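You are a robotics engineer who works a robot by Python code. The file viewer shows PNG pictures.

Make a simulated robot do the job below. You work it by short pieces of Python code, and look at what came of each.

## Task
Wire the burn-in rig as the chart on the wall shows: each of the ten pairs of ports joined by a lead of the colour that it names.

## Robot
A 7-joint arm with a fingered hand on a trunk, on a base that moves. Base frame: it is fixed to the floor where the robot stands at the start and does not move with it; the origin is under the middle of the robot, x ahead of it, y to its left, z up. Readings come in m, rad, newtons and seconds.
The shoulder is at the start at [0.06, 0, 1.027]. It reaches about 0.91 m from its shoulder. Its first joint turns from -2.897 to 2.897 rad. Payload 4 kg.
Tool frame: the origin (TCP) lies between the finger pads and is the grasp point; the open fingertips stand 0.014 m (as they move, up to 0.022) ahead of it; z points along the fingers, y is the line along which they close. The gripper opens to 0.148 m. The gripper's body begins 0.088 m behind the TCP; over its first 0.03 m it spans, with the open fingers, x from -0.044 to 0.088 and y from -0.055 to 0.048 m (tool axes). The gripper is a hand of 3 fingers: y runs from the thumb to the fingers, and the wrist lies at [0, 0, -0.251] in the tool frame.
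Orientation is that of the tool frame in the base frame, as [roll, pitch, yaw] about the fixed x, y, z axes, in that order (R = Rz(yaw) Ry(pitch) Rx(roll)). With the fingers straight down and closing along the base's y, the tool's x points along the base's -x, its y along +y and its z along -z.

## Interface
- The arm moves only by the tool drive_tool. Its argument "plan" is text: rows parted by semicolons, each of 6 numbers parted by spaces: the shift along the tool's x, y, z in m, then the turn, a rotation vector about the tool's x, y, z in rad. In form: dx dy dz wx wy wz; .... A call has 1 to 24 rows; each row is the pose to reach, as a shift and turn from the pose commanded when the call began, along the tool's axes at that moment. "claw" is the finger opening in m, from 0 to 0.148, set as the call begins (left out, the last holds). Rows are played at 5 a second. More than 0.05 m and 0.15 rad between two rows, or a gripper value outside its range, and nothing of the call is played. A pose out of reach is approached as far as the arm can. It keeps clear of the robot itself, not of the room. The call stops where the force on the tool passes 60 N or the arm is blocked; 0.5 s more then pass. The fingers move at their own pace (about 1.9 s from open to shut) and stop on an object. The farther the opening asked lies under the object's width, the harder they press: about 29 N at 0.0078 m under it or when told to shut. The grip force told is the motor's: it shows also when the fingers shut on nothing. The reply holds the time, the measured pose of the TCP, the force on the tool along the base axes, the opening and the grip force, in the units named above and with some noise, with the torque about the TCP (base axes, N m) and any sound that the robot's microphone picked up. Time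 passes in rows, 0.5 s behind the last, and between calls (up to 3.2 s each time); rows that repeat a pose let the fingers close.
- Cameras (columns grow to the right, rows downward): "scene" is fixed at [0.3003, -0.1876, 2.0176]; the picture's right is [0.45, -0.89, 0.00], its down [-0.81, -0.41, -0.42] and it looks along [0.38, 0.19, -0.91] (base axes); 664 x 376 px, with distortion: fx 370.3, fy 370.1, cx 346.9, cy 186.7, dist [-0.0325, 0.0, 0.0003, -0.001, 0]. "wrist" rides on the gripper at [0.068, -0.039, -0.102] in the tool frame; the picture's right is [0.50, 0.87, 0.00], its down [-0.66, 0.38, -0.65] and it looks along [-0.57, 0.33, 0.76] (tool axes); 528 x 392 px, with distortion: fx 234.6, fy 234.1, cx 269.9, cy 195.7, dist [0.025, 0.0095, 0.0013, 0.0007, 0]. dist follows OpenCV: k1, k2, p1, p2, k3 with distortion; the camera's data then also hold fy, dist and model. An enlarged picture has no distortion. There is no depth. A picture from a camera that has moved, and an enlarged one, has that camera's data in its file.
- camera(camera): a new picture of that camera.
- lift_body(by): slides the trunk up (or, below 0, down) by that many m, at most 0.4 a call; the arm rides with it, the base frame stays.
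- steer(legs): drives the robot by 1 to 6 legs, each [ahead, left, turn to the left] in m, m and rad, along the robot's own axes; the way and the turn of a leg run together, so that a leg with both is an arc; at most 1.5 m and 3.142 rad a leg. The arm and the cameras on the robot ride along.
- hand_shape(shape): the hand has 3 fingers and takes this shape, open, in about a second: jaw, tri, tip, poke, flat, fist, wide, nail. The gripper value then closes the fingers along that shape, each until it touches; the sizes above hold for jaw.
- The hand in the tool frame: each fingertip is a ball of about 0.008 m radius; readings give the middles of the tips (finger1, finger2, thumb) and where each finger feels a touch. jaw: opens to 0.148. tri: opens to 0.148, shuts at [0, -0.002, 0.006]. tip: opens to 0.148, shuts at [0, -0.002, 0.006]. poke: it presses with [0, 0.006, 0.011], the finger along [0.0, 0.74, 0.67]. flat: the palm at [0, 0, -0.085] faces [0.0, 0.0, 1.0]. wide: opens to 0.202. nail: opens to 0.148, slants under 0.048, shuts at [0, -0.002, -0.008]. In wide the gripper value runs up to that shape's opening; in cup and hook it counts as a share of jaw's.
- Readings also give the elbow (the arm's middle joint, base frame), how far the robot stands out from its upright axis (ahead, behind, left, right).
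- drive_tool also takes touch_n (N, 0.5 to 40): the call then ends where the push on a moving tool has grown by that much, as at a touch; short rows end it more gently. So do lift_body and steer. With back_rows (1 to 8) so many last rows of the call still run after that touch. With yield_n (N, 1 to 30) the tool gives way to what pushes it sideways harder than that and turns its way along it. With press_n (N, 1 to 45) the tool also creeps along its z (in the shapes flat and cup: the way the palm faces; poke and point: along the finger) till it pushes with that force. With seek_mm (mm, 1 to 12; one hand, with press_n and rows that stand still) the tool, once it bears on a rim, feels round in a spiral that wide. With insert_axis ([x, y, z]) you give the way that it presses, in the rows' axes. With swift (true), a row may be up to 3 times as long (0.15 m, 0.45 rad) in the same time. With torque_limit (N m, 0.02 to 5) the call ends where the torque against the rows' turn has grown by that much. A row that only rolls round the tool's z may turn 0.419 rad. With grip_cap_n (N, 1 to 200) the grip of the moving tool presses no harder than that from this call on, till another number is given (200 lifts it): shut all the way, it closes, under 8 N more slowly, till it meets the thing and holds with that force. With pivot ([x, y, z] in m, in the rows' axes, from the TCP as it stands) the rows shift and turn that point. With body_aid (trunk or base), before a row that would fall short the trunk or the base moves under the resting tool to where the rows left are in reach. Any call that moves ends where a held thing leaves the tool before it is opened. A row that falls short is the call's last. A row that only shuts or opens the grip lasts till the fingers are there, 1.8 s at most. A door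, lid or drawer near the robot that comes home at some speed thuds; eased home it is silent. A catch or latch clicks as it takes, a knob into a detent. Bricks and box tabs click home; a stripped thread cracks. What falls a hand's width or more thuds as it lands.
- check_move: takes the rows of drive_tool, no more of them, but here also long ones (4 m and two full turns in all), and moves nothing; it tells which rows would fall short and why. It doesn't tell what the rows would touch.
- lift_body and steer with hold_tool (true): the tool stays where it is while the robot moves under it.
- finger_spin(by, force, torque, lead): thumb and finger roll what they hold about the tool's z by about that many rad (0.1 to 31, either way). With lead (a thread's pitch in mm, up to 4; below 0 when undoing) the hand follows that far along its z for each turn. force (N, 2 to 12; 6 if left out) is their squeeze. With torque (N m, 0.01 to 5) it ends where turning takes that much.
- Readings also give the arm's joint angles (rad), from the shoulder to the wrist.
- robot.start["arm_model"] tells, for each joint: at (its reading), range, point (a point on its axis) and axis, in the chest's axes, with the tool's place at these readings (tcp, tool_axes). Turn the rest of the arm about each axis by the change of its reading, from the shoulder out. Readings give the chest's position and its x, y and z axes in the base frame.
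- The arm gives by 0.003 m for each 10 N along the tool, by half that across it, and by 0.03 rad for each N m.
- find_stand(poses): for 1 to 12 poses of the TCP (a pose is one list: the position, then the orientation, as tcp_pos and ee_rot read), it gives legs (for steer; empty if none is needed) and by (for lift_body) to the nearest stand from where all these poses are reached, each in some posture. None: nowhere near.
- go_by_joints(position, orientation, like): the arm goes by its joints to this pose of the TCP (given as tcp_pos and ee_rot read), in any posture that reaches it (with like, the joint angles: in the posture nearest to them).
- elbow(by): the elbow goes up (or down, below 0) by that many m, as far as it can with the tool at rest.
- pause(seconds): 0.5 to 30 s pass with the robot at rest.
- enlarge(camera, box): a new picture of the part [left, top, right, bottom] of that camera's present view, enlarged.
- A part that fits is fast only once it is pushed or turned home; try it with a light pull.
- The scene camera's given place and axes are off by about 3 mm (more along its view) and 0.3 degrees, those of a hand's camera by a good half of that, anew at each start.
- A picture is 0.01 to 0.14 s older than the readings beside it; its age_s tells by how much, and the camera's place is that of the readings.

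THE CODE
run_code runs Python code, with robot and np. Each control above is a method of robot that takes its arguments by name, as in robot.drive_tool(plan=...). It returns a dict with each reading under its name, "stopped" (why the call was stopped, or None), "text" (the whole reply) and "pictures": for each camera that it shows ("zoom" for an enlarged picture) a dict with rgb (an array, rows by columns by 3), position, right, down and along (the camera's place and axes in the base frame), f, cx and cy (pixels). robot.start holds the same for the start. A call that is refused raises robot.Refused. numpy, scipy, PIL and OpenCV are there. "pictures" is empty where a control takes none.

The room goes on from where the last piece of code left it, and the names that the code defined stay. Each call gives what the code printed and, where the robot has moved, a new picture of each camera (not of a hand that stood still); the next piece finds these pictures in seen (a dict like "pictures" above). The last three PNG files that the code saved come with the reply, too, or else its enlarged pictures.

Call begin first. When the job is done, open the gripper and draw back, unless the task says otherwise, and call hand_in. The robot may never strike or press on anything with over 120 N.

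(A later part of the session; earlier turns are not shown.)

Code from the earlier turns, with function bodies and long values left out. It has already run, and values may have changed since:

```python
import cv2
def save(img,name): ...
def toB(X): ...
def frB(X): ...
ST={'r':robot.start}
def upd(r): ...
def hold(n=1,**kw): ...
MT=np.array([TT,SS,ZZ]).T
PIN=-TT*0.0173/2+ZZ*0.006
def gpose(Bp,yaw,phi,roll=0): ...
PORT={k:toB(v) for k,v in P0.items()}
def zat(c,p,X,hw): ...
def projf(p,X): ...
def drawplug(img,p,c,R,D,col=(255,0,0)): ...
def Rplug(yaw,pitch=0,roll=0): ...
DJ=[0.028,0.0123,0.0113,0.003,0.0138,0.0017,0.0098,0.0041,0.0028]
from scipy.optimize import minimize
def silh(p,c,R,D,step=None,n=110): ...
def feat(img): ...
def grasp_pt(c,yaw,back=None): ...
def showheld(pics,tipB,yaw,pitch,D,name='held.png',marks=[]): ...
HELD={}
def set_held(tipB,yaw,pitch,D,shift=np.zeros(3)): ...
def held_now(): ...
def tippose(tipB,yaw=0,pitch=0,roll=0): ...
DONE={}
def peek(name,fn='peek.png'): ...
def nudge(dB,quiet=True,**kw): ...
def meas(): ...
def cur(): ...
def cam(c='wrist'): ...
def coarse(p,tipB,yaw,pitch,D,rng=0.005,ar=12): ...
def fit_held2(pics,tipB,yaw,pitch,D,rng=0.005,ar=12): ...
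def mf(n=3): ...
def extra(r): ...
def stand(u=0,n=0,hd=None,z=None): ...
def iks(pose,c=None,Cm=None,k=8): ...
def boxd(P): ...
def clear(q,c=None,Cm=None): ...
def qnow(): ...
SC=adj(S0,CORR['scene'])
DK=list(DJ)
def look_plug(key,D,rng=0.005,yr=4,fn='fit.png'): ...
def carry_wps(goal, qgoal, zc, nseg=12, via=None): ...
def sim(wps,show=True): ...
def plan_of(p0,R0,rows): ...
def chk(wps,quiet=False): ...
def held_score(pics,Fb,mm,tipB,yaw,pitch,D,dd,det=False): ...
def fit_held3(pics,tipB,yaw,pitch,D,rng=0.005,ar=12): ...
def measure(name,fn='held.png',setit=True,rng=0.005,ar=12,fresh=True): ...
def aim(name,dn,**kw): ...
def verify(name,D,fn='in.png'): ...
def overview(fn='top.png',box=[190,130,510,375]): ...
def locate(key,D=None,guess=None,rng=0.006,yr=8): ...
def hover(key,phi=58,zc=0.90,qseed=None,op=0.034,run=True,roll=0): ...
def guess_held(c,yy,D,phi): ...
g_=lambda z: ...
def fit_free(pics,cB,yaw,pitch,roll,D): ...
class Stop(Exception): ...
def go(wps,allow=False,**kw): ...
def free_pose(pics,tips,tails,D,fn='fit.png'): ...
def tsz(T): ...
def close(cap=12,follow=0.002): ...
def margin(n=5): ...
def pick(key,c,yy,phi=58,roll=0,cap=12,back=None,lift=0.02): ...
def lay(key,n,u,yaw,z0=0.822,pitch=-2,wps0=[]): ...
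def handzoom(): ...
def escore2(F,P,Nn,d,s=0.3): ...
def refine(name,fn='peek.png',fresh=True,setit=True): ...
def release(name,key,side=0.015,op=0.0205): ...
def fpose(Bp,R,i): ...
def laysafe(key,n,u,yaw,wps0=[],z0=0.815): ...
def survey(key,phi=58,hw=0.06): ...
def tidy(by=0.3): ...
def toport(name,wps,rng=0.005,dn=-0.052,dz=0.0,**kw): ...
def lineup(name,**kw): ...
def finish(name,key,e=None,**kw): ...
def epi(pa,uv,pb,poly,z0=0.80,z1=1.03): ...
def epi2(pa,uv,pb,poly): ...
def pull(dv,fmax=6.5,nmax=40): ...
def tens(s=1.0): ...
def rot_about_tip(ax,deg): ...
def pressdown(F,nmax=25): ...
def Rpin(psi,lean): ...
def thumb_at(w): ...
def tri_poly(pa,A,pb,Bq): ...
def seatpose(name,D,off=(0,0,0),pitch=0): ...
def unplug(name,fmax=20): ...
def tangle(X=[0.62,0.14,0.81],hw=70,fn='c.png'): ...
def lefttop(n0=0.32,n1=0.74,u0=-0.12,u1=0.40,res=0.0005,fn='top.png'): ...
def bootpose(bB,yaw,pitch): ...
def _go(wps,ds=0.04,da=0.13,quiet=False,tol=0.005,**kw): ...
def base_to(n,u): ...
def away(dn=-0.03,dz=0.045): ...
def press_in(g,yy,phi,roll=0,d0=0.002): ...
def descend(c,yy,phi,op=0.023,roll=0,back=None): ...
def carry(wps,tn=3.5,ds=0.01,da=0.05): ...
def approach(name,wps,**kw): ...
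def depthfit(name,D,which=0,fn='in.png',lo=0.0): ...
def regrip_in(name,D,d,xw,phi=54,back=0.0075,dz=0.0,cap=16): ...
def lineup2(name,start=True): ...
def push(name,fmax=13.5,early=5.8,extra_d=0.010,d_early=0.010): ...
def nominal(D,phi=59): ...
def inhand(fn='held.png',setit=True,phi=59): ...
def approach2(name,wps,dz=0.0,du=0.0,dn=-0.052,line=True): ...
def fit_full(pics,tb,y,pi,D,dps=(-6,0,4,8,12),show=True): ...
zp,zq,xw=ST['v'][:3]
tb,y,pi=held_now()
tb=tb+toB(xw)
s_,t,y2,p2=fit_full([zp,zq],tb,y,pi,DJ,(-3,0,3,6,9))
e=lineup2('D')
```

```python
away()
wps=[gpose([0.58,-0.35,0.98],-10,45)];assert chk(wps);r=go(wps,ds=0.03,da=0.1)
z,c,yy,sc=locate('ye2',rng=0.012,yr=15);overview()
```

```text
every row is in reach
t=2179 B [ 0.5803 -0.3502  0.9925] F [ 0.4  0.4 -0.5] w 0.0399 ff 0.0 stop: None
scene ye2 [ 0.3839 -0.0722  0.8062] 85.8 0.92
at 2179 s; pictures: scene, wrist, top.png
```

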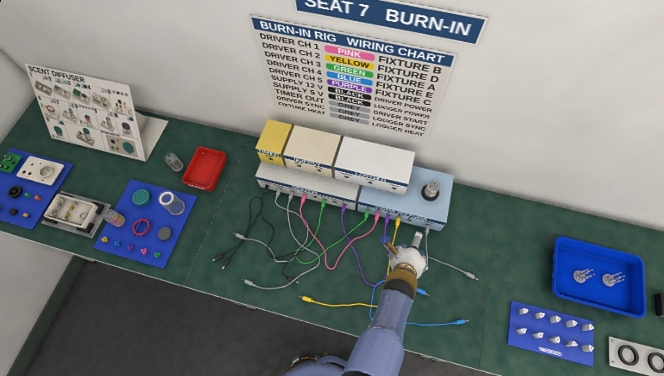

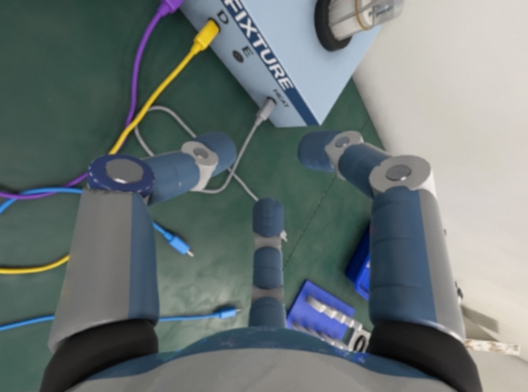

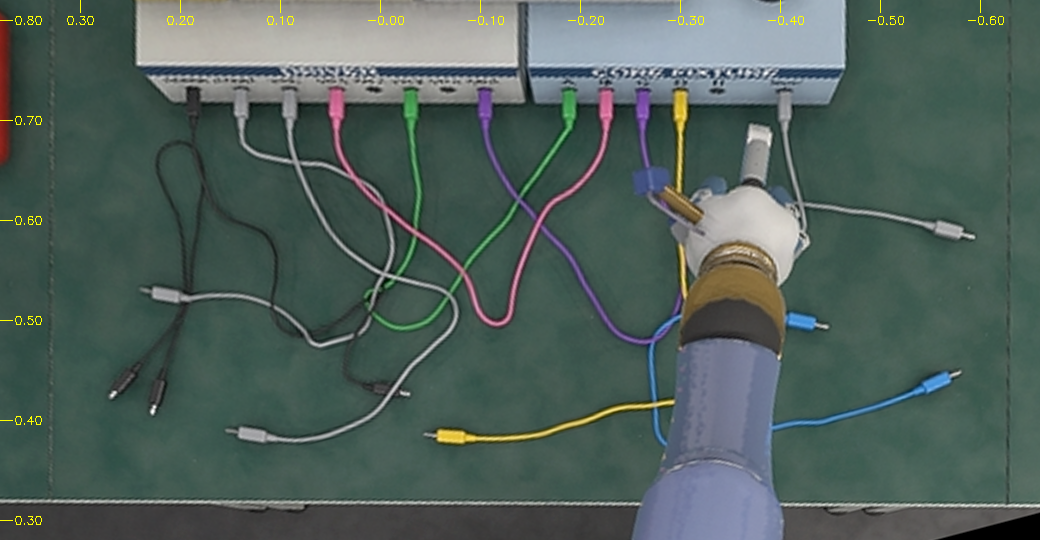

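```python
wps=[gpose([0.52,-0.2,0.96],30,50)];assert chk(wps);r=go(wps,ds=0.03,da=0.1)
ok=hover('ye2',56,0.94,np.array([0.0,0.85,0.05,2.24,-1.66,-0.9,1.18]))
if ok: tidy();hold(2);c,yy,sc=look_plug('ye2',DJ)
```

```text
every row is in reach
t=2181 B [ 0.5189 -0.1984  0.9726] F [ 0.2 -0.  -1. ] w 0.0399 ff 0.1 stop: None
q goal [-0.08  0.71 -0.03  2.3  -1.73 -1.01  1.19] 1.3431904986075784e-07 {'wrist': 0.099, 'fore': 0.099, 'palm': 0.031, 'cam': 0.088}
every row is in reach
least clearance 0.051
t=2186 B [ 0.3667 -0.0812  0.8414] F [ 0.5  0.3 -0.1] w 0.0341 ff 0.0 stop: None
[ 0.45  0.93  0.51  2.31 -1.92 -0.59  1.17]
elbow [ 0.316 -0.283  1.304] [-0.04  0.83 -0.    2.31 -1.67 -0.98  1.05] None ['out of reach, approached as far as the arm can: row 1'] tcp-cmd [-1.4  0.8  0.5]
plug ye2 [ 0.3838 -0.0752  0.8062] 85.6 score 0.95 vs map [-0. -3.] -0.2
at 2188 s; pictures: scene, wrist, fit.png
```

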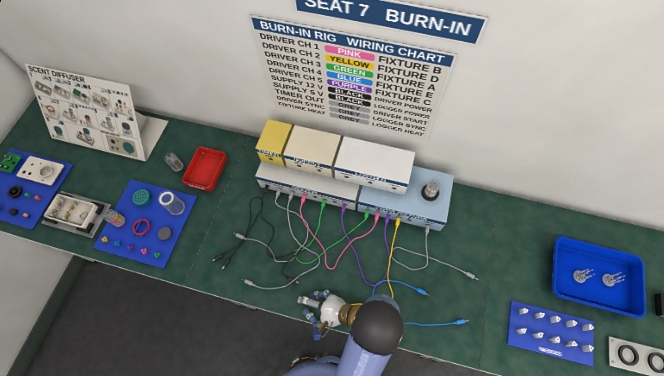

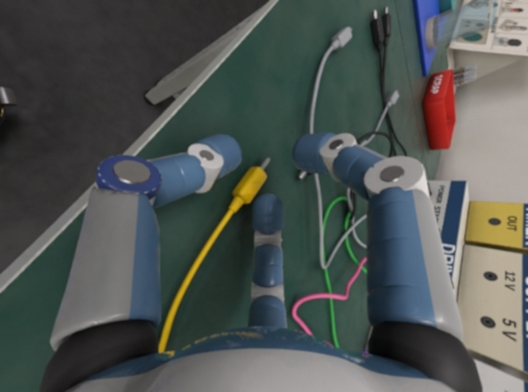

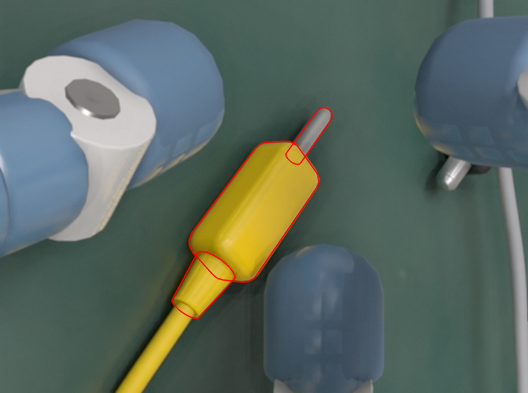

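```python
def descend(c,yy,phi,op=0.0235,roll=0,back=None):
    g=grasp_pt([c[0],c[1],0.8095],yy,back)
    r=go(gpose(g+[0,0,0.016],yy,phi,roll),claw=op+0.001,ds=0.015,quiet=True)
    r=hold(2)
    r=go(gpose(g+[0,0,0.003],yy,phi,roll),ds=0.004,quiet=True,touch_n=4)
    r=hold(2,claw=0.0205)
    return g,press_in(g,yy,phi,roll)
m=pick('ye2',c,yy,56,lift=0.012,cap=13,back=0.007);res=inhand()
```

```text
down at pinch z 0.8055 F [-0.7  0.9  6.6] w 0.0207 touch [None, [-14.5, 17.6, 10.0], [-14.3, -14.2, 14.4]] tips z [0.8316 0.8097 0.8106]
closed: w 0.0106 ff 12.8 F [-1.2  0.8  4.2] tips [[5.0, -0.7, 3.6], [-5.2, 11.9, 5.2], [-5.8, -10.1, 4.4]] touch [[1.6, 0.1, 12.4], [-6.2, 7.0, 4.2], [-5.2, -4.6, 5.8]]
margin 2.7 mm top ahead 4.6 touch [[-1.7, -0.3, 7.7], [-6.5, 7.1, 3.9], [-5.8, -6.1, 5.8]] top tip [3.3 0.4 4. ] w 0.0098 ff 8.7
inhand [ 0.381  -0.0481  0.8139] yaw 89.6 pitch -6.2 score 4.25
held: tip(t,s,z) [ 8.9649 -4.956  34.9283] ax [ 0.4653 -0.0699  0.8824] phi 62.2
tips above plug axis [9.3 0.3 0.6] behind the pin tip [-30.3 -34.7 -33.3]
at 2206 s; pictures: scene, wrist, held.png
```

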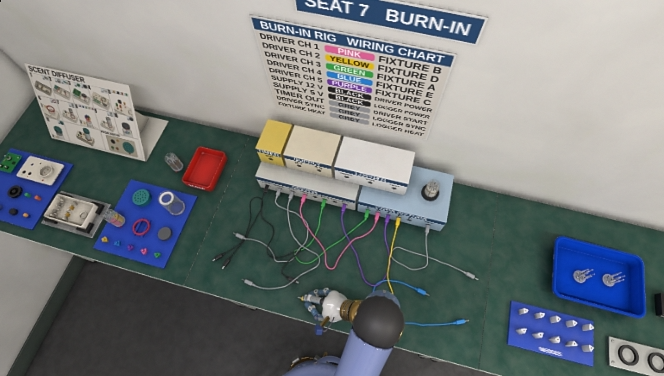

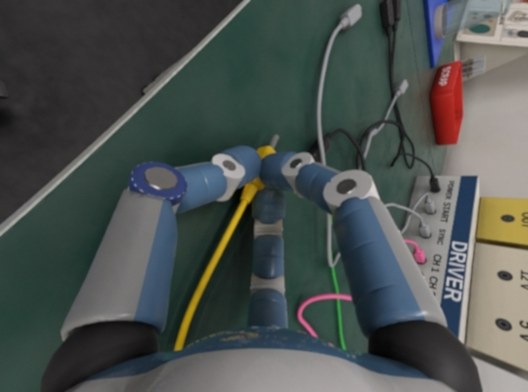

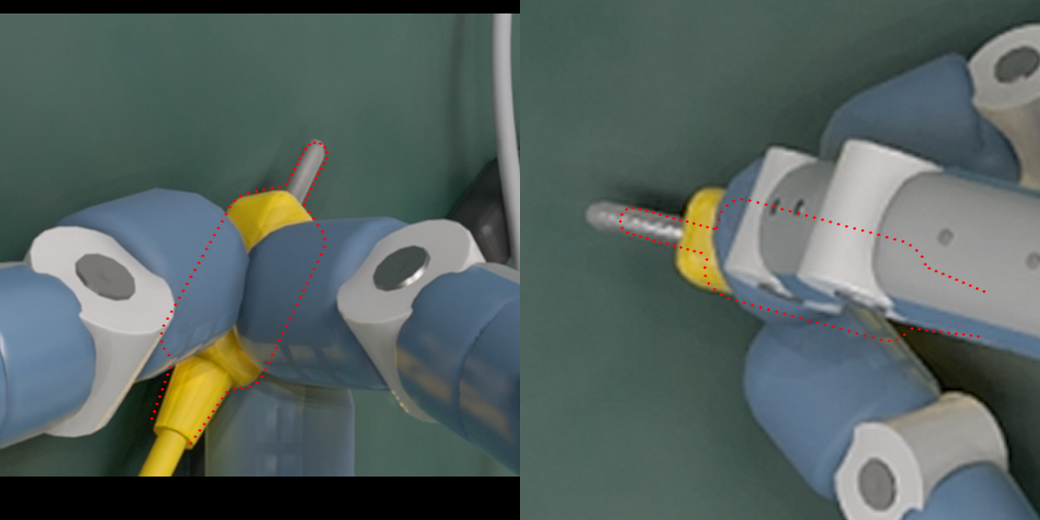

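```python
nominal(DJ,61);HELD['tip']=MT@np.array([0.0065,-0.001,0.0385])
wps=[tippose([0.39,-0.05,0.86],82,-6),tippose([0.47,-0.07,0.95],55,-8),tippose([0.57,-0.03,0.96],20,-6),tippose([0.64,-0.002,0.90],2,-2),tippose([0.66,-0.001,0.87],0,0)]
print(sim(wps));e=approach2('CH2',wps,dz=0.005,dn=-0.047)
```

```text
[ 0.386 -0.085  0.866] yaw 82 pitch -6 [-0.05  0.7  -0.01  2.34 -1.67 -0.97  1.17] 0.0 0.089
[ 0.451 -0.099  0.957] yaw 55 pitch -8 [-0.09  0.34  0.02  2.46 -1.34 -0.79  1.47] 0.0 0.183
[ 0.537 -0.043  0.966] yaw 20 pitch -6 [-0.61  0.38 -0.01  2.35  0.06 -0.56  1.03] 0.0 0.189
[ 0.604 -0.004  0.904] yaw 2 pitch -2 [-0.9   0.74 -0.13  2.02  0.71 -0.67  0.84] 0.0 0.12
[ 0.624 -0.002  0.873] yaw 0 pitch 0 [-0.89  0.87 -0.12  1.92  0.73 -0.73  0.86] 0.0 0.085
0.085
every row is in reach
t=2223 B [0.6222 0.0008 0.8836] F [ 0.6  0.2 -0.3] w 0.0091 ff 9.1 stop: None
elbow [ 0.264 -0.057  1.293] [-0.92  0.87 -0.15  1.92  0.74 -0.72  0.87] None ['out of reach, approached as far as the arm can: row 1'] tcp-cmd [-0.9  2.7  0.4]
every row is in reach
t=2226 B [0.6318 0.0004 0.8539] F [ 0.5 -0.6  0. ] w 0.0091 ff 9.2 stop: None
margin 2.7 mm top ahead 4.0 touch [[-1.4, 0.2, 7.0], [-6.2, 6.5, 5.2], [-5.2, -5.5, 4.5]] top tip [3.3 0.4 4. ] w 0.0091 ff 9.3
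wrist shift [-1.35  1.92  1.17] ['CH2', '5V'] scene shift [-0.28  0.52 -0.02] ['CH2', 'CH4']
fit2 [ 0.5  0.6 -0.4] yaw 3.7 pitch -2.2 [0.76 0.59 0.72 0.59]
start -8: 4.58 [-0.2 -0.2 -0.3] yaw 2.1 pitch -3.7 [0.97 0.69 1.2  0.64 0.93 0.15]
start -4: 4.59 [-0.1 -0.1 -0.2] yaw 3.2 pitch -2.4 [0.97 0.7  1.2  0.63 0.94 0.15]
start +0: 4.58 [0.3 0.2 0.1] yaw 4.8 pitch -0.0 [0.97 0.7  1.2  0.63 0.93 0.15]
start +4: 4.37 [0.6 0.5 0.9] yaw 6.4 pitch 2.8 [0.93 0.7  1.2  0.6  0.88 0.07]
held: tip(t,s,z) [ 6.2188 -1.5622 39.1971] ax [ 0.4469 -0.0563  0.8928] phi 63.4
wrist shift [-0.65  2.21  1.63] ['CH2', '5V'] scene shift [-0.27  0.61 -0.19] ['5V', 'CH2', 'CH4']
start -4: 3.19 [-0.3  0.1  0.1] yaw 2.2 pitch -3.6 [0.44 0.47 1.2  0.31 0.61 0.15]
start +0: 3.78 [-0.3 -0.   0.2] yaw 0.3 pitch 0.7 [0.49 0.7  1.2  0.61 0.63 0.15]
start +4: 3.71 [-0.   0.4  0.8] yaw 2.3 pitch 3.9 [0.53 0.7  1.2  0.54 0.61 0.14]
held: tip(t,s,z) [ 6.2496 -1.5431 38.9002] ax [ 0.4571 -0.0623  0.8872] phi 62.7
tip-port [-4.55  0.29  0.62] yaw 0.3 pitch 0.7
wrist shift [-1.39  2.45  1.3 ] ['CH2', '5V'] scene shift [-0.27  0.6  -0.2 ] ['5V', 'CH2', 'CH4']
tip-port [-5.29  0.33 -0.14] yaw 0.3 pitch 0.7
at 2231 s; pictures: scene, wrist, held.png, peek.png
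```

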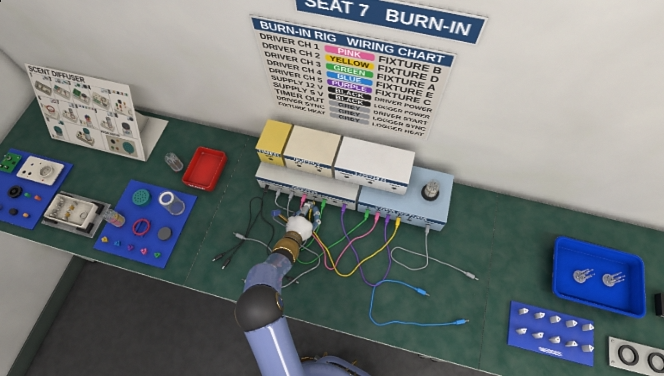

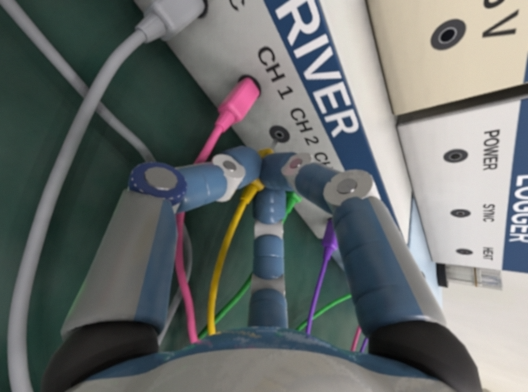

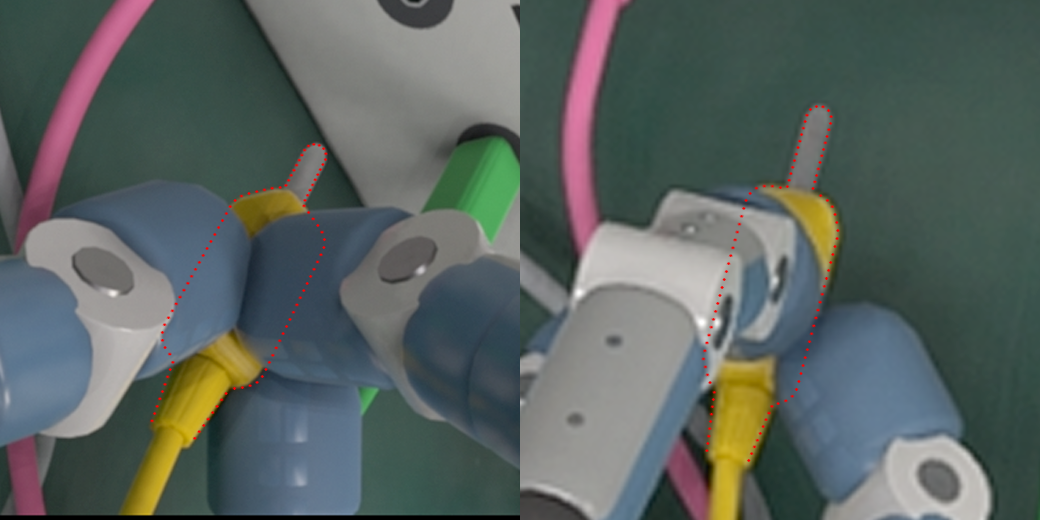

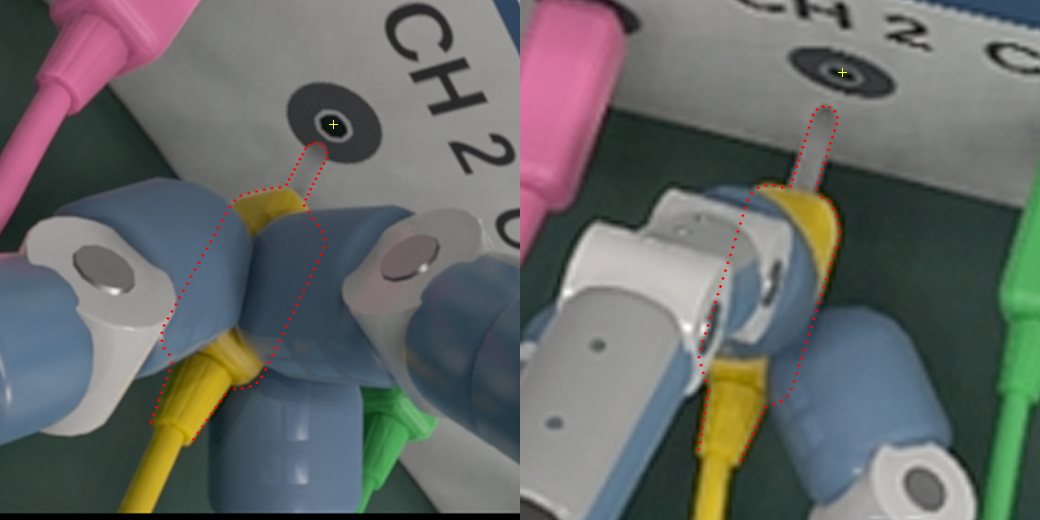

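```python
hold(1,grip_cap_n=15);ok=finish('CH2','ye2',e);print(DONE)
```

```text
>> ['heard: snap']
0.5:0.3/-0.2/0.1(10) 2.0:0.9/-0.3/0.5(11) 3.5:2.0/-0.5/1.5(15) 5.0:3.1/-0.3/1.5(15) 6.5:4.1/-0.7/2.2(15) 8.0:3.0/-0.5/1.9(15) 9.5:4.7/-0.7/1.4(15) 11.0:5.7/-0.9/2.4(14) 12.5:7.0/-1.2/2.4(15) 14.0:9.4/-0.6/3.7(15) 15.5:11.1/-0.8/3.2(15) 17.0:9.1/-1.0/2.6(15) 18.5:9.4/-0.5/2.5(15)
SNAP ff 15.3 [[-2.1, 1.6, 8.0], [-6.1, 6.4, 5.8], [-5.3, -5.2, 5.9]]
seat force [-10.1  -0.7   2.3]
open [-0.1 -0.4  2. ] 0.0214 [None, [-17.6, 38.2, -5.0], [-18.2, -33.0, -9.8]]
open [-0.4  0.5  2.5] 0.0238 [None, [-16.8, 39.6, -5.2], [-18.1, -33.3, -8.3]]
{'DPOWER': 'k2a', 'CH3': 'gr1', 'A': 'gr2', 'START': 'g1b', 'DSYNC': 'g2a', 'C': 'pu1', 'CH5': 'pu2', 'B': 'pk1', 'FHEAT': 'g3b', 'CH1': 'pk2', 'D': 'ye1', 'CH2': 'ye2'}
at 2257 s; pictures: scene, wrist, in.png
```

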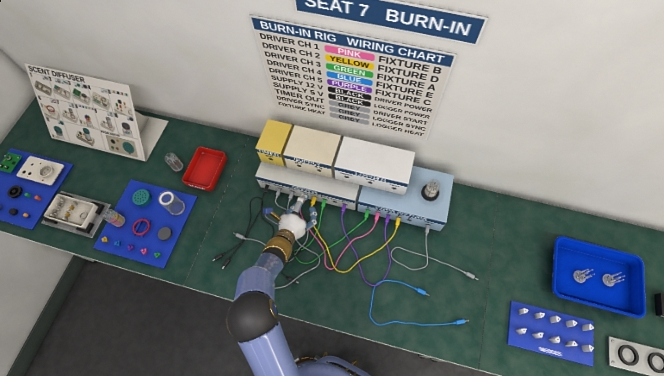

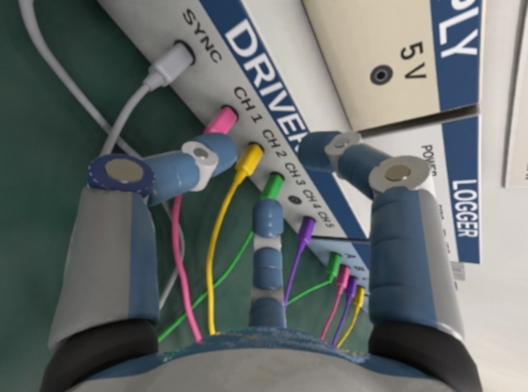

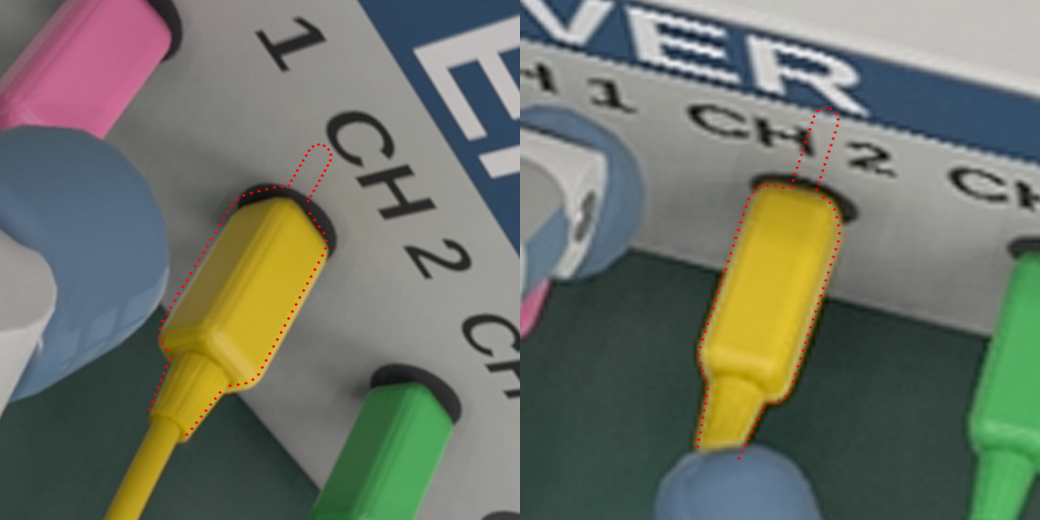

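```python
away()
wps=[gpose([0.52,0.05,1.0],10,45),gpose([0.45,0.28,1.05],40,45)];assert chk(wps);r=go(wps,ds=0.03,da=0.1);overview()
def depths(names=None,fn='in.png'):
    ims=[];out={}
    for name in (names or sorted(DONE,key=lambda k:(PORT[k][2]>0.9,-PORT[k][1]))):
        D=DK if DONE[name][0]=='k' else DJ
        z=zat('scene',SC,frB(PORT[name]-[0.014,0,0]),55);F=cv2.GaussianBlur(feat(z['rgb']),(0,0),0.8);R=Rplug(0,0)
        def sc(x):
            c=frB(PORT[name]+[x[0]*1e-3-D[0]/2,x[1]*1e-3,0]);P,Nn,ID=silh(z,c,Rplug(0,0,x[2]*10),D);m=ID!=1
            return escore2(F,P[m],Nn[m],1.2)
        b=max(((sc((a,b_,0)),a,b_) for a in np.arange(-8,2.1,0.5) for b_ in np.arange(-2,2.1,0.5)))
        o=minimize(lambda x:-sc(x),[b[1],b[2],0],method='Nelder-Mead',options=dict(initial_simplex=np.array([b[1],b[2],0])+np.vstack([np.zeros(3),np.eye(3)*0.5]),xatol=0.05,fatol=1e-3))
        out[name]=o.x[0];print('%-7s %-4s proud %.1f mm, side %.1f, score %.2f'%(name,DONE[name],-o.x[0],o.x[1],-o.fun))
        q=projf(z,frB(PORT[name]-[0.014,0,0])).astype(int);im=g_(z)[max(0,q[1]-95):q[1]+95,max(0,q[0]-65):q[0]+65];ims.append(cv2.resize(im,(156,228)))
    while len(ims)%7: ims.append(np.zeros_like(ims[0]))
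    save(np.vstack([np.hstack(ims[i:i+7]) for i in range(0,len(ims),7)]),fn);return out
dd=depths()
```

```text
every row is in reach
t=2263 B [0.4477 0.2816 1.0603] F [-0.5 -0.6 -0.3] w 0.0401 ff 0.1 stop: None
DPOWER  k2a  proud -1.4 mm, side -0.3, score 0.87
START   g1b  proud 0.7 mm, side 0.0, score 0.85
DSYNC   g2a  proud 0.6 mm, side -0.7, score 0.86
CH1     pk2  proud -0.0 mm, side -0.0, score 1.00
CH2     ye2  proud 0.0 mm, side -0.2, score 1.00
CH3     gr1  proud 0.2 mm, side -2.0, score 0.99
CH5     pu2  proud 0.2 mm, side -0.4, score 1.00
A       gr2  proud -0.0 mm, side -0.3, score 0.99
B       pk1  proud -0.3 mm, side -0.3, score 1.00
C       pu1  proud 0.3 mm, side -0.5, score 1.00
D       ye1  proud 1.2 mm, side 0.1, score 1.00
FHEAT   g3b  proud 1.3 mm, side 0.1, score 0.89
at 2263 s; pictures: scene, wrist, top.png, in.png
```

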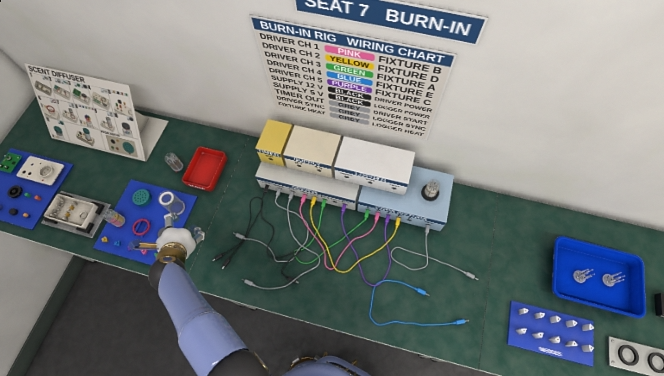

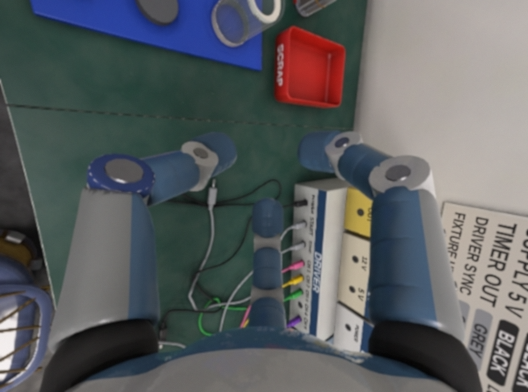

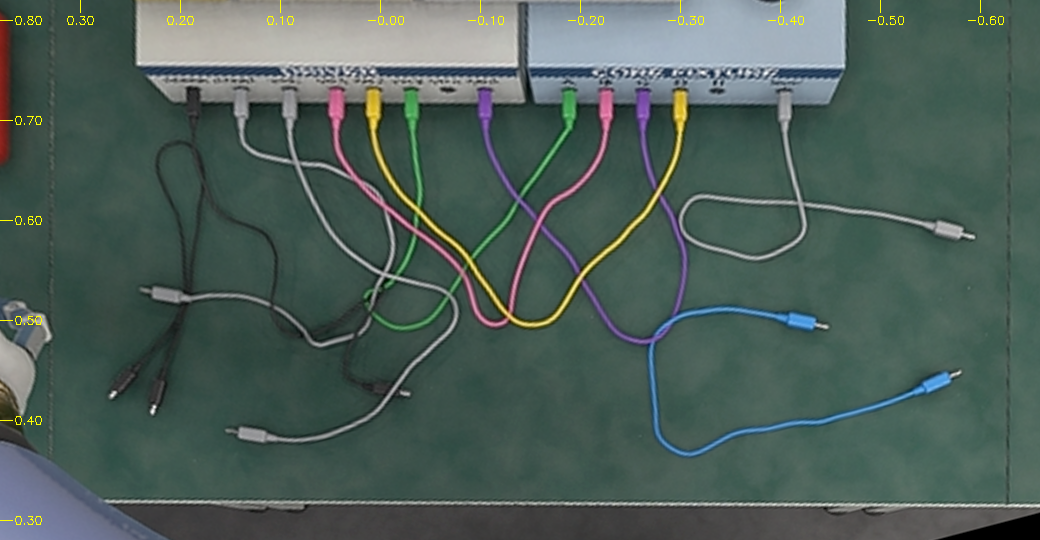

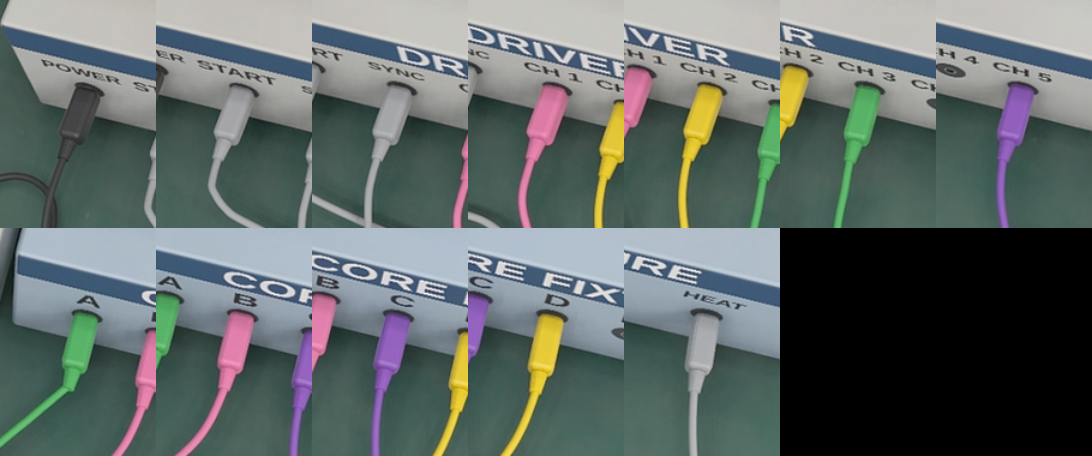

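```python
ims=[]
for name in ('CH3','CH2','D','DPOWER'):
    D=DK if DONE[name][0]=='k' else DJ
    z=zat('scene',SC,frB(PORT[name]-[0.014,0,0]),28);im=drawplug(g_(z),z,frB(PORT[name]-[0.014,0,0]),Rplug(0,0),D);ims.append(im[:,182:482])
save(np.hstack(ims),'a.png')
```

```text
at 2263 s; pictures: a.png
```

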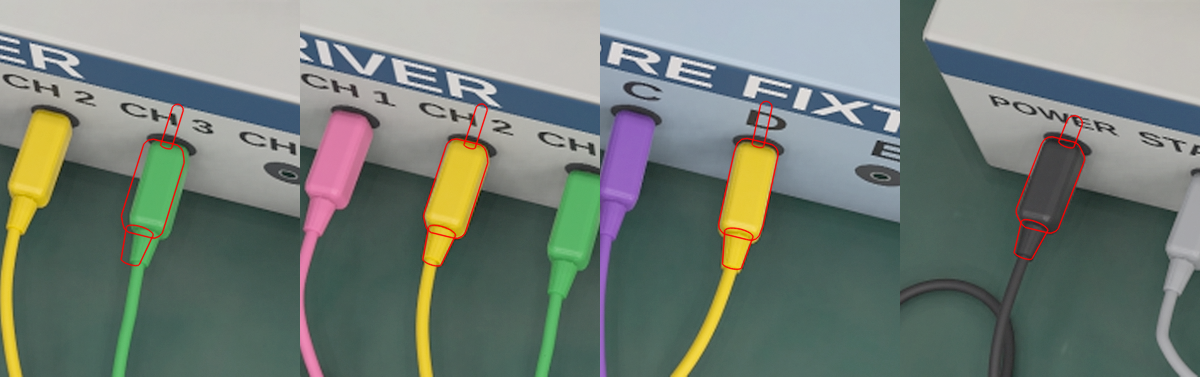

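```python
def plug_offset(name,D,proud=0.0,fn=None):
    r=upd(robot.pause(seconds=0.5));c0=PORT[name]-[D[0]/2+proud,0,0];W=cam();zp=zat('wrist',W,frB(c0),70);F=cv2.GaussianBlur(feat(zp['rgb']),(0,0),1.0)
    def sc(x,d=2.0):
        P,Nn,ID=silh(zp,frB(c0+[x[0]*1e-3,x[1]*1e-3,0]),Rplug(0,0),D);m=ID!=1;return escore2(F,P[m],Nn[m],d)
    b=max((sc((a,b_),3.0),a,b_) for a in np.arange(-5,5.1,0.5) for b_ in np.arange(-5,5.1,0.5))
    o=minimize(lambda x:-sc(x),b[1:],method='Nelder-Mead',options=dict(initial_simplex=np.array(b[1:])+np.array([[0,0],[0.4,0],[0,0.4]]),xatol=0.05,fatol=1e-3))
    print('plug seen at offset',np.round(o.x,1),'score %.2f'%-o.fun)
    if fn: save(drawplug(g_(zp),zp,frB(c0+[o.x[0]*1e-3,o.x[1]*1e-3,0]),Rplug(0,0),D),fn)
    return -np.array([o.x[0],o.x[1],0])*1e-3,-o.fun
def above(name,phi=61,zc=0.93):
    g=PORT[name]+[-0.024,0,0];P=gpose(g+[-0.034,0.015,0.04],0,phi);p=toB(cur()[0]+cur()[1]@PIN)
    wps=[gpose([min(p[0],0.62),(p[1]+g[1])/2,max(zc,g[2]+0.08)],0,55),gpose(g+[-0.06,0.015,0.08],0,phi),P]
    assert chk(wps) and sim(wps,False)>0.01;r=go(wps[:2],ds=0.03,da=0.1,claw=0.04,quiet=True);tidy();r=go(P,ds=0.008,touch_n=3,quiet=True);assert not r['stopped'];hold(2)
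def press_home(name,F=14.5,n=12):
    log=[]
    for i in range(n):
        r1=nudge([0.001,0,0],ds=0.001,tol=0.02,allow=True);f,r=mf(2);log.append('%.1f/%.1f/%.1f'%(-f[0],f[1],f[2]))
        if -f[0]>F or r1['stopped'] or np.hypot(f[1],f[2])>7.5: break
    print(' '.join(log),tsz(r.get('touch')));return f
def let_go(name,side=0.015,op=0.0205):
    f,r=mf(2);nudge([-max(0,min(0.005,(-f[0]-2)*0.00035)),0,0],ds=0.002,tol=0.02,allow=True)
    r=hold(1,claw=op);f,r=mf(3);print('open',np.round(f,1),r['width'],tsz(r.get('touch')))
    D=HELD['D'];HELD.clear()
    r=nudge([-0.004,0,0.016],ds=0.003,allow=True);r=nudge([-0.03,side,0.022],ds=0.01,claw=0.04);verify(name,D)
wps=[gpose([0.5,0.0,1.0],10,50)];assert chk(wps);r=go(wps,ds=0.04,da=0.1)
above('FHEAT');xw,s_=plug_offset('FHEAT',DJ,0.0012,'fit.png')
if s_>0.6: m=regrip_in('FHEAT',DJ,DJ[4]-0.0012,xw,phi=61,back=0.0095,dz=0.0,cap=17)
```

```text
every row is in reach
t=2265 B [0.4991 0.0021 1.0109] F [ 0.2 -0.2  0.2] w 0.0401 ff 0.0 stop: None
would fall short: row 1 (row 1: joint 4 at its end (1 is at the shoulder); short by 0.033 m and 0.035 rad; another posture of the arm reaches the last pose; with body_aid the robot looks for a place from which the rows are in reach)
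Traceback (most recent call last):
  File "code233", line 26, in <module>
    above('FHEAT');xw,s_=plug_offset('FHEAT',DJ,0.0012,'fit.png')
    ~~~~~^^^^^^^^^
  File "code233", line 13, in above
    assert chk(wps) and sim(wps,False)>0.01;r=go(wps[:2],ds=0.03,da=0.1,claw=0.04,quiet=True);tidy();r=go(P,ds=0.008,touch_n=3,quiet=True);assert not r['stopped'];hold(2)
           ^^^^^^^^^^^^^^^^^^^^^^^^^^^^^^^^
AssertionError
at 2265 s; pictures: scene, wrist
```

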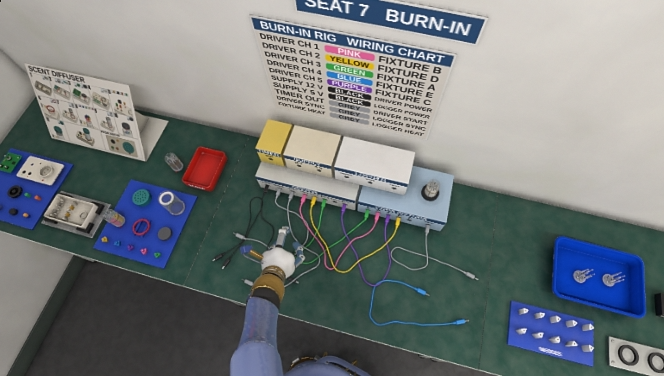

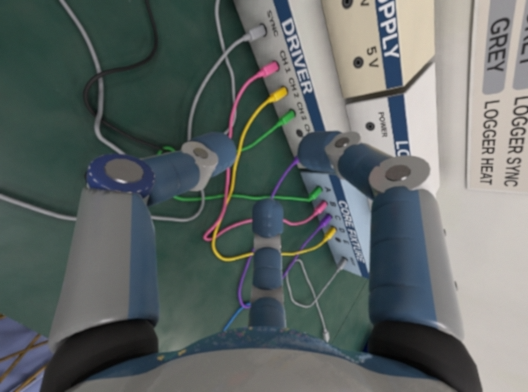

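```python
def above(name,phi=61,zc=0.96):
    g=PORT[name]+[-0.024,0,0];P=gpose(g+[-0.034,0.015,0.04],0,phi);p=toB(cur()[0]+cur()[1]@PIN)
    wps=[gpose([0.60,p[1]+(g[1]-p[1])*0.3,max(zc,g[2]+0.08)],0,55),gpose(g+[-0.06,0.015,0.08],0,phi),P]
    assert chk(wps) and sim(wps,False)>0.01;r=go(wps[:2],ds=0.03,da=0.1,claw=0.04,quiet=True);tidy();r=go(P,ds=0.008,touch_n=3,quiet=True);assert not r['stopped'];hold(2)
above('FHEAT');xw,s_=plug_offset('FHEAT',DJ,0.0012,'fit.png')
if s_>0.6: m=regrip_in('FHEAT',DJ,DJ[4]-0.0012,xw,phi=61,back=0.0095,dz=0.0,cap=17)
```

```text
every row is in reach
elbow [ 0.279 -0.321  1.335] [ 0.13  0.7  -0.06  2.07 -0.54 -0.75  1.3 ] None ['out of reach, approached as far as the arm can: row 1'] tcp-cmd [1.4 0.7 2.3]
plug seen at offset [-2.6 -0.4] score 0.82
down None [ 0.2 -0.3 -0. ] None [[-0.0139, 0.002, 0.0276], [-0.0295, -0.014, 0.003], [-0.0277, 0.0184, 0.0014]]
closed: w 0.0082 ff 17.7 F [2.3 0.6 1.2] tips [[3.7, 0.9, 4.5], [-5.3, 12.4, 5.4], [-6.0, -9.1, 4.3]] touch [[0.2, 2.3, 9.6], [-6.1, 6.9, 4.4], [-4.9, -5.8, 5.2]]
held: tip(t,s,z) [ 9.8707 -0.     38.3809] ax [ 0.4848 -0.      0.8746] phi 61.0
margin 3.1 mm top ahead 6.9 touch [[0.1, 2.2, 9.7], [-6.3, 7.2, 5.5], [-5.4, -4.9, 4.9]] top tip [3.7 0.9 4.5] w 0.0082 ff 17.3
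at 2281 s; pictures: scene, wrist, fit.png
```

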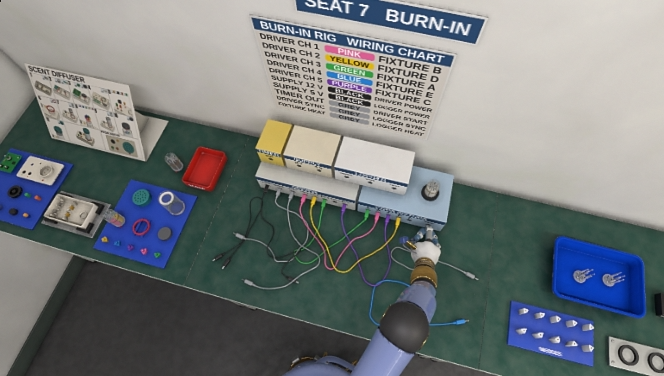

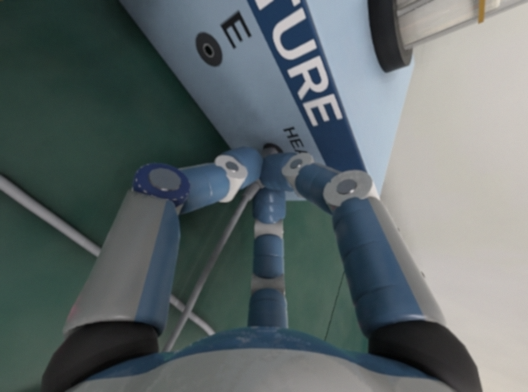

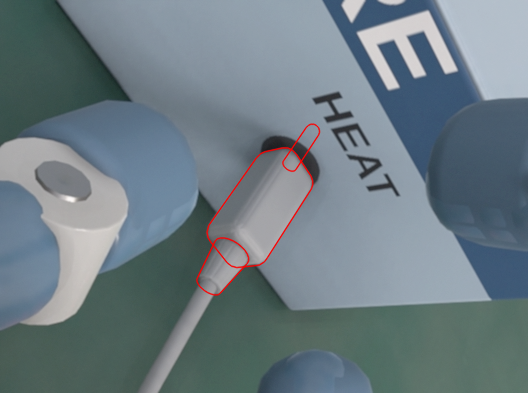

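```python
f=press_home('FHEAT');let_go('FHEAT');away();r=nudge([-0.02,0.06,0.03],ds=0.02);dd=depths(['FHEAT'])
```

```text
-0.5/0.2/1.7 1.5/-0.3/1.7 5.3/0.9/2.8 5.3/0.5/3.0 6.9/0.9/3.6 8.7/1.0/3.8 10.3/0.6/4.0 11.1/0.3/3.1 12.0/0.6/3.4 13.2/0.1/3.3 16.5/1.3/4.0 [[-0.0, 0.1, 10.3], [-6.5, 7.0, 5.0], [-5.4, -5.5, 5.4]]
open [-0.3 -0.2  0.3] 0.0213 None
FHEAT   g3b  proud 0.3 mm, side 0.3, score 0.89
at 2303 s; pictures: scene, wrist, in.png
```

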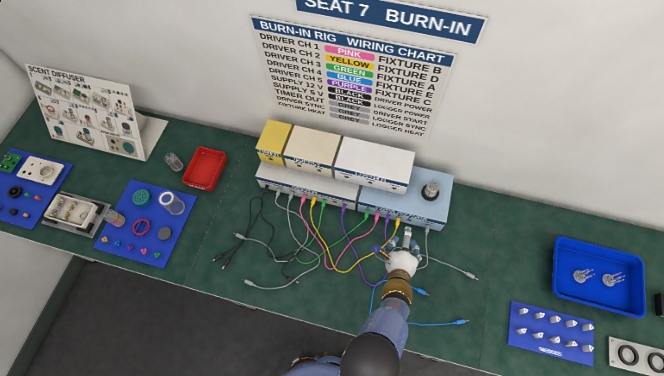

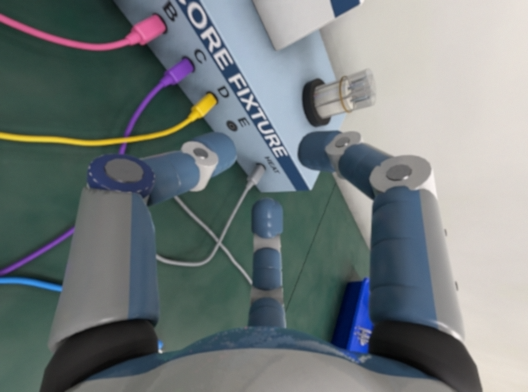

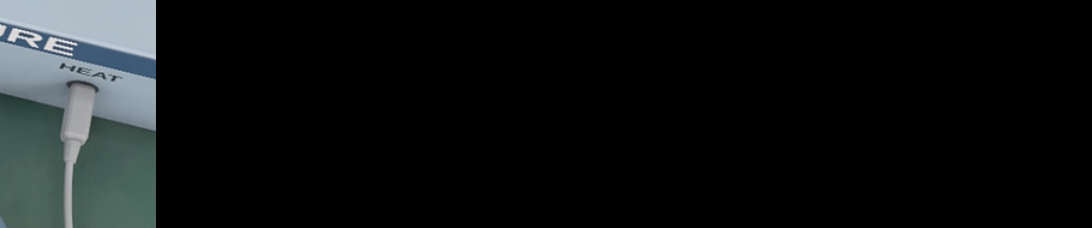

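```python
def finish(name,key,e=None,**kw):
    assert np.hypot(e[1],e[2])<0.0009
    snap,f=push(name,**kw)
    if snap: DONE[name]=key;press_home(name,13.5,6);let_go(name)
    else: peek(name)
    return snap
def reseat(name,proud,dz=-0.001):
    D=DK if DONE[name][0]=='k' else DJ
    above(name);xw,s_=plug_offset(name,D,proud,'fit.png');assert s_>0.6
    zoff=toB(np.mean([meas()[0] for _ in range(1)],0)-cur()[0])[2]
    m=regrip_in(name,D,D[4]-proud,xw,phi=61,back=0.0095,dz=dz,cap=17);assert m is not None
    f=press_home(name,14);let_go(name);away();r=nudge([-0.02,0.07,0.03],ds=0.02)
reseat('D',0.0012);dd=depths(['C','D','FHEAT'])
```

```text
every row is in reach
elbow [ 0.284 -0.257  1.346] [-0.12  0.67 -0.05  2.17 -0.19 -0.78  1.15] None ['out of reach, approached as far as the arm can: row 1'] tcp-cmd [-2.3  1.9  1.5]
plug seen at offset [-0.9 -1.2] score 1.00
down None [-0.1  0.2  0.6] None [[-0.0134, -0.0004, 0.0242], [-0.0266, -0.0166, -0.0004], [-0.0275, 0.0159, -0.0]]
closed: w 0.0071 ff 16.7 F [1.8 0.3 2.9] tips [[4.0, 0.3, 4.9], [-5.9, 11.4, 5.3], [-7.2, -11.1, 5.2]] touch [[1.0, 3.0, 11.9], [-5.6, 5.9, 4.5], [-5.8, -6.0, 4.7]]
held: tip(t,s,z) [10.7453  0.     37.8961] ax [ 0.4848 -0.      0.8746] phi 61.0
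margin 2.6 mm top ahead 9.8 touch [[1.5, 2.5, 12.3], [-5.5, 6.8, 5.1], [-5.5, -5.8, 4.8]] top tip [4.  0.3 4.9] w 0.0071 ff 16.8
-0.6/0.4/4.0 1.5/-0.1/4.5 4.0/0.4/5.1 6.2/0.1/4.8 8.5/0.4/5.1 9.0/0.9/5.8 10.6/0.4/6.7 11.4/0.1/6.9 12.8/0.2/7.1 15.7/-0.3/7.2 [[0.5, 0.5, 11.9], [-6.6, 6.7, 5.1], [-6.0, -6.2, 4.6]]
open [-0.4 -0.1 -0.1] 0.022 None
C       pu1  proud 0.4 mm, side -0.5, score 1.00
D       ye1  proud 0.4 mm, side 0.0, score 1.00
FHEAT   g3b  proud 0.3 mm, side 0.3, score 0.89
at 2338 s; pictures: scene, wrist, fit.png, in.png
```

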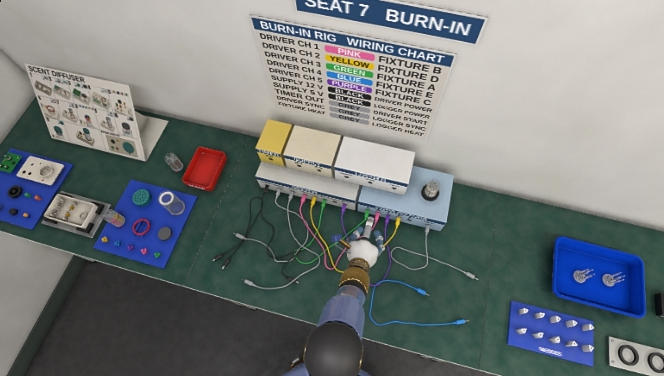

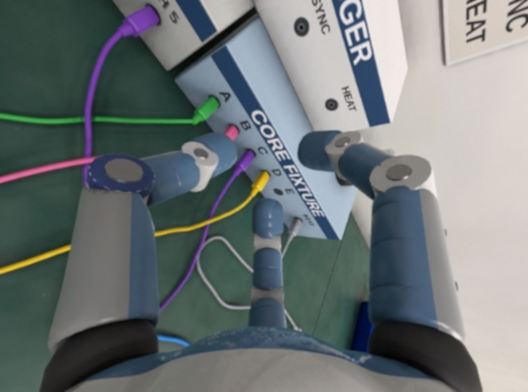

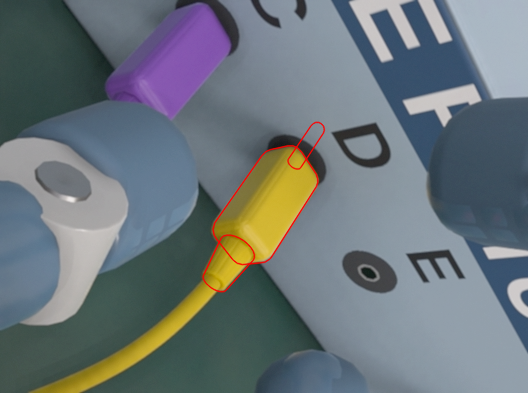

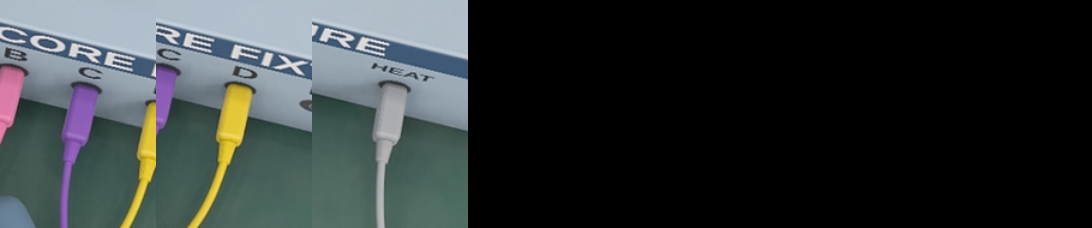

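```python
z,c,yy,sc=locate('bl2');z,c,yy,sc=locate('bl1',guess=(0.498,-0.42,-100))
ok=hover('bl1',56,0.94,np.array([-0.1,1.07,0.18,1.63,1.9,-1.23,0.6]))
if ok: tidy();hold(2);c,yy,sc=look_plug('bl1',DJ)
```

```text
scene bl2 [ 0.4374 -0.5551  0.8062] -65.8 0.89
scene bl1 [ 0.4984 -0.4205  0.8062] -101.3 0.89
q goal [-0.12  0.95  0.19  1.65  1.98 -1.3   0.52] 7.195815367599941e-08 {'wrist': 0.099, 'fore': 0.099, 'palm': 0.031, 'cam': 0.088}
every row is in reach
least clearance 0.051
t=2344 B [ 0.5149 -0.4121  0.8418] F [ 0.4  0.5 -0.3] w 0.0345 ff 0.0 stop: None
[-0.25  1.06  0.03  1.54  2.08 -1.21  0.48]
elbow [ 0.357 -0.223  1.241] [-0.25  1.06  0.03  1.54  2.07 -1.21  0.48] None ['out of reach, approached as far as the arm can: row 1'] tcp-cmd [0.4 0.4 0.8]
plug bl1 [ 0.5009 -0.4193  0.8062] -101.7 score 0.88 vs map [2.5 1.2] -0.4
at 2346 s; pictures: scene, wrist, fit.png
```

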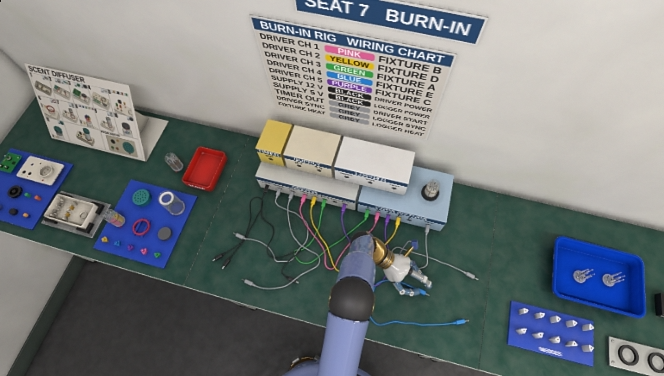

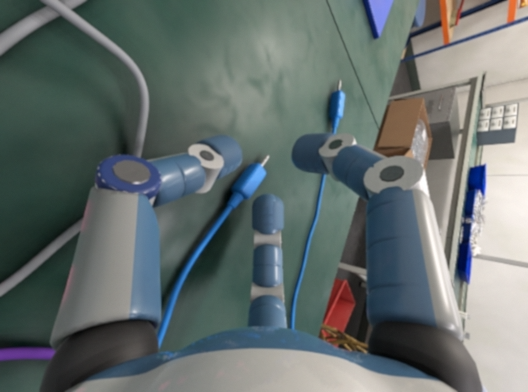

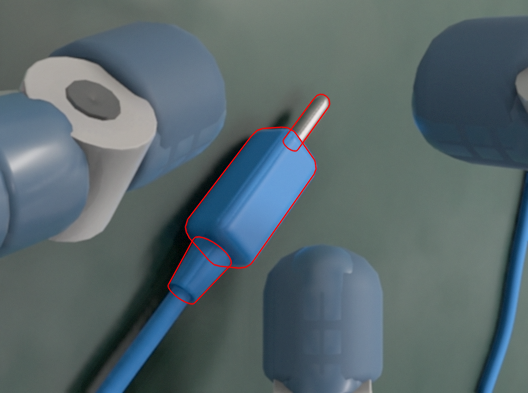

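```python
import inspect
m=pick('bl1',c,yy,54,lift=0.012,cap=13,back=0.006);res=inhand()
```

```text
down at pinch z 0.8055 F [1.3 0.9 7.3] w 0.0215 touch [None, [-15.5, 18.9, 11.6], [-13.9, -13.5, 14.6]] tips z [0.8313 0.8098 0.8101]
closed: w 0.0099 ff 13.3 F [ 1.  -0.5  6. ] tips [[5.2, -0.7, 5.1], [-5.4, 12.4, 5.5], [-5.7, -10.0, 5.2]] touch [[2.1, 1.1, 12.5], [-4.7, 6.8, 5.3], [-4.9, -4.5, 4.8]]
margin 2.5 mm top ahead 4.7 touch [[-1.6, -0.4, 8.2], [-6.0, 6.9, 5.2], [-6.0, -5.0, 5.0]] top tip [ 3.1 -0.2  4.2] w 0.0096 ff 8.8
inhand [ 0.4942 -0.4483  0.8096] yaw -100.5 pitch -4.8 score 4.52
held: tip(t,s,z) [ 7.5423  0.6302 38.3415] ax [ 0.5176 -0.0208  0.8554] phi 58.8
tips above plug axis [13.9  5.9  5.8] behind the pin tip [-31.5 -35.1 -35. ]
at 2364 s; pictures: scene, wrist, held.png
```

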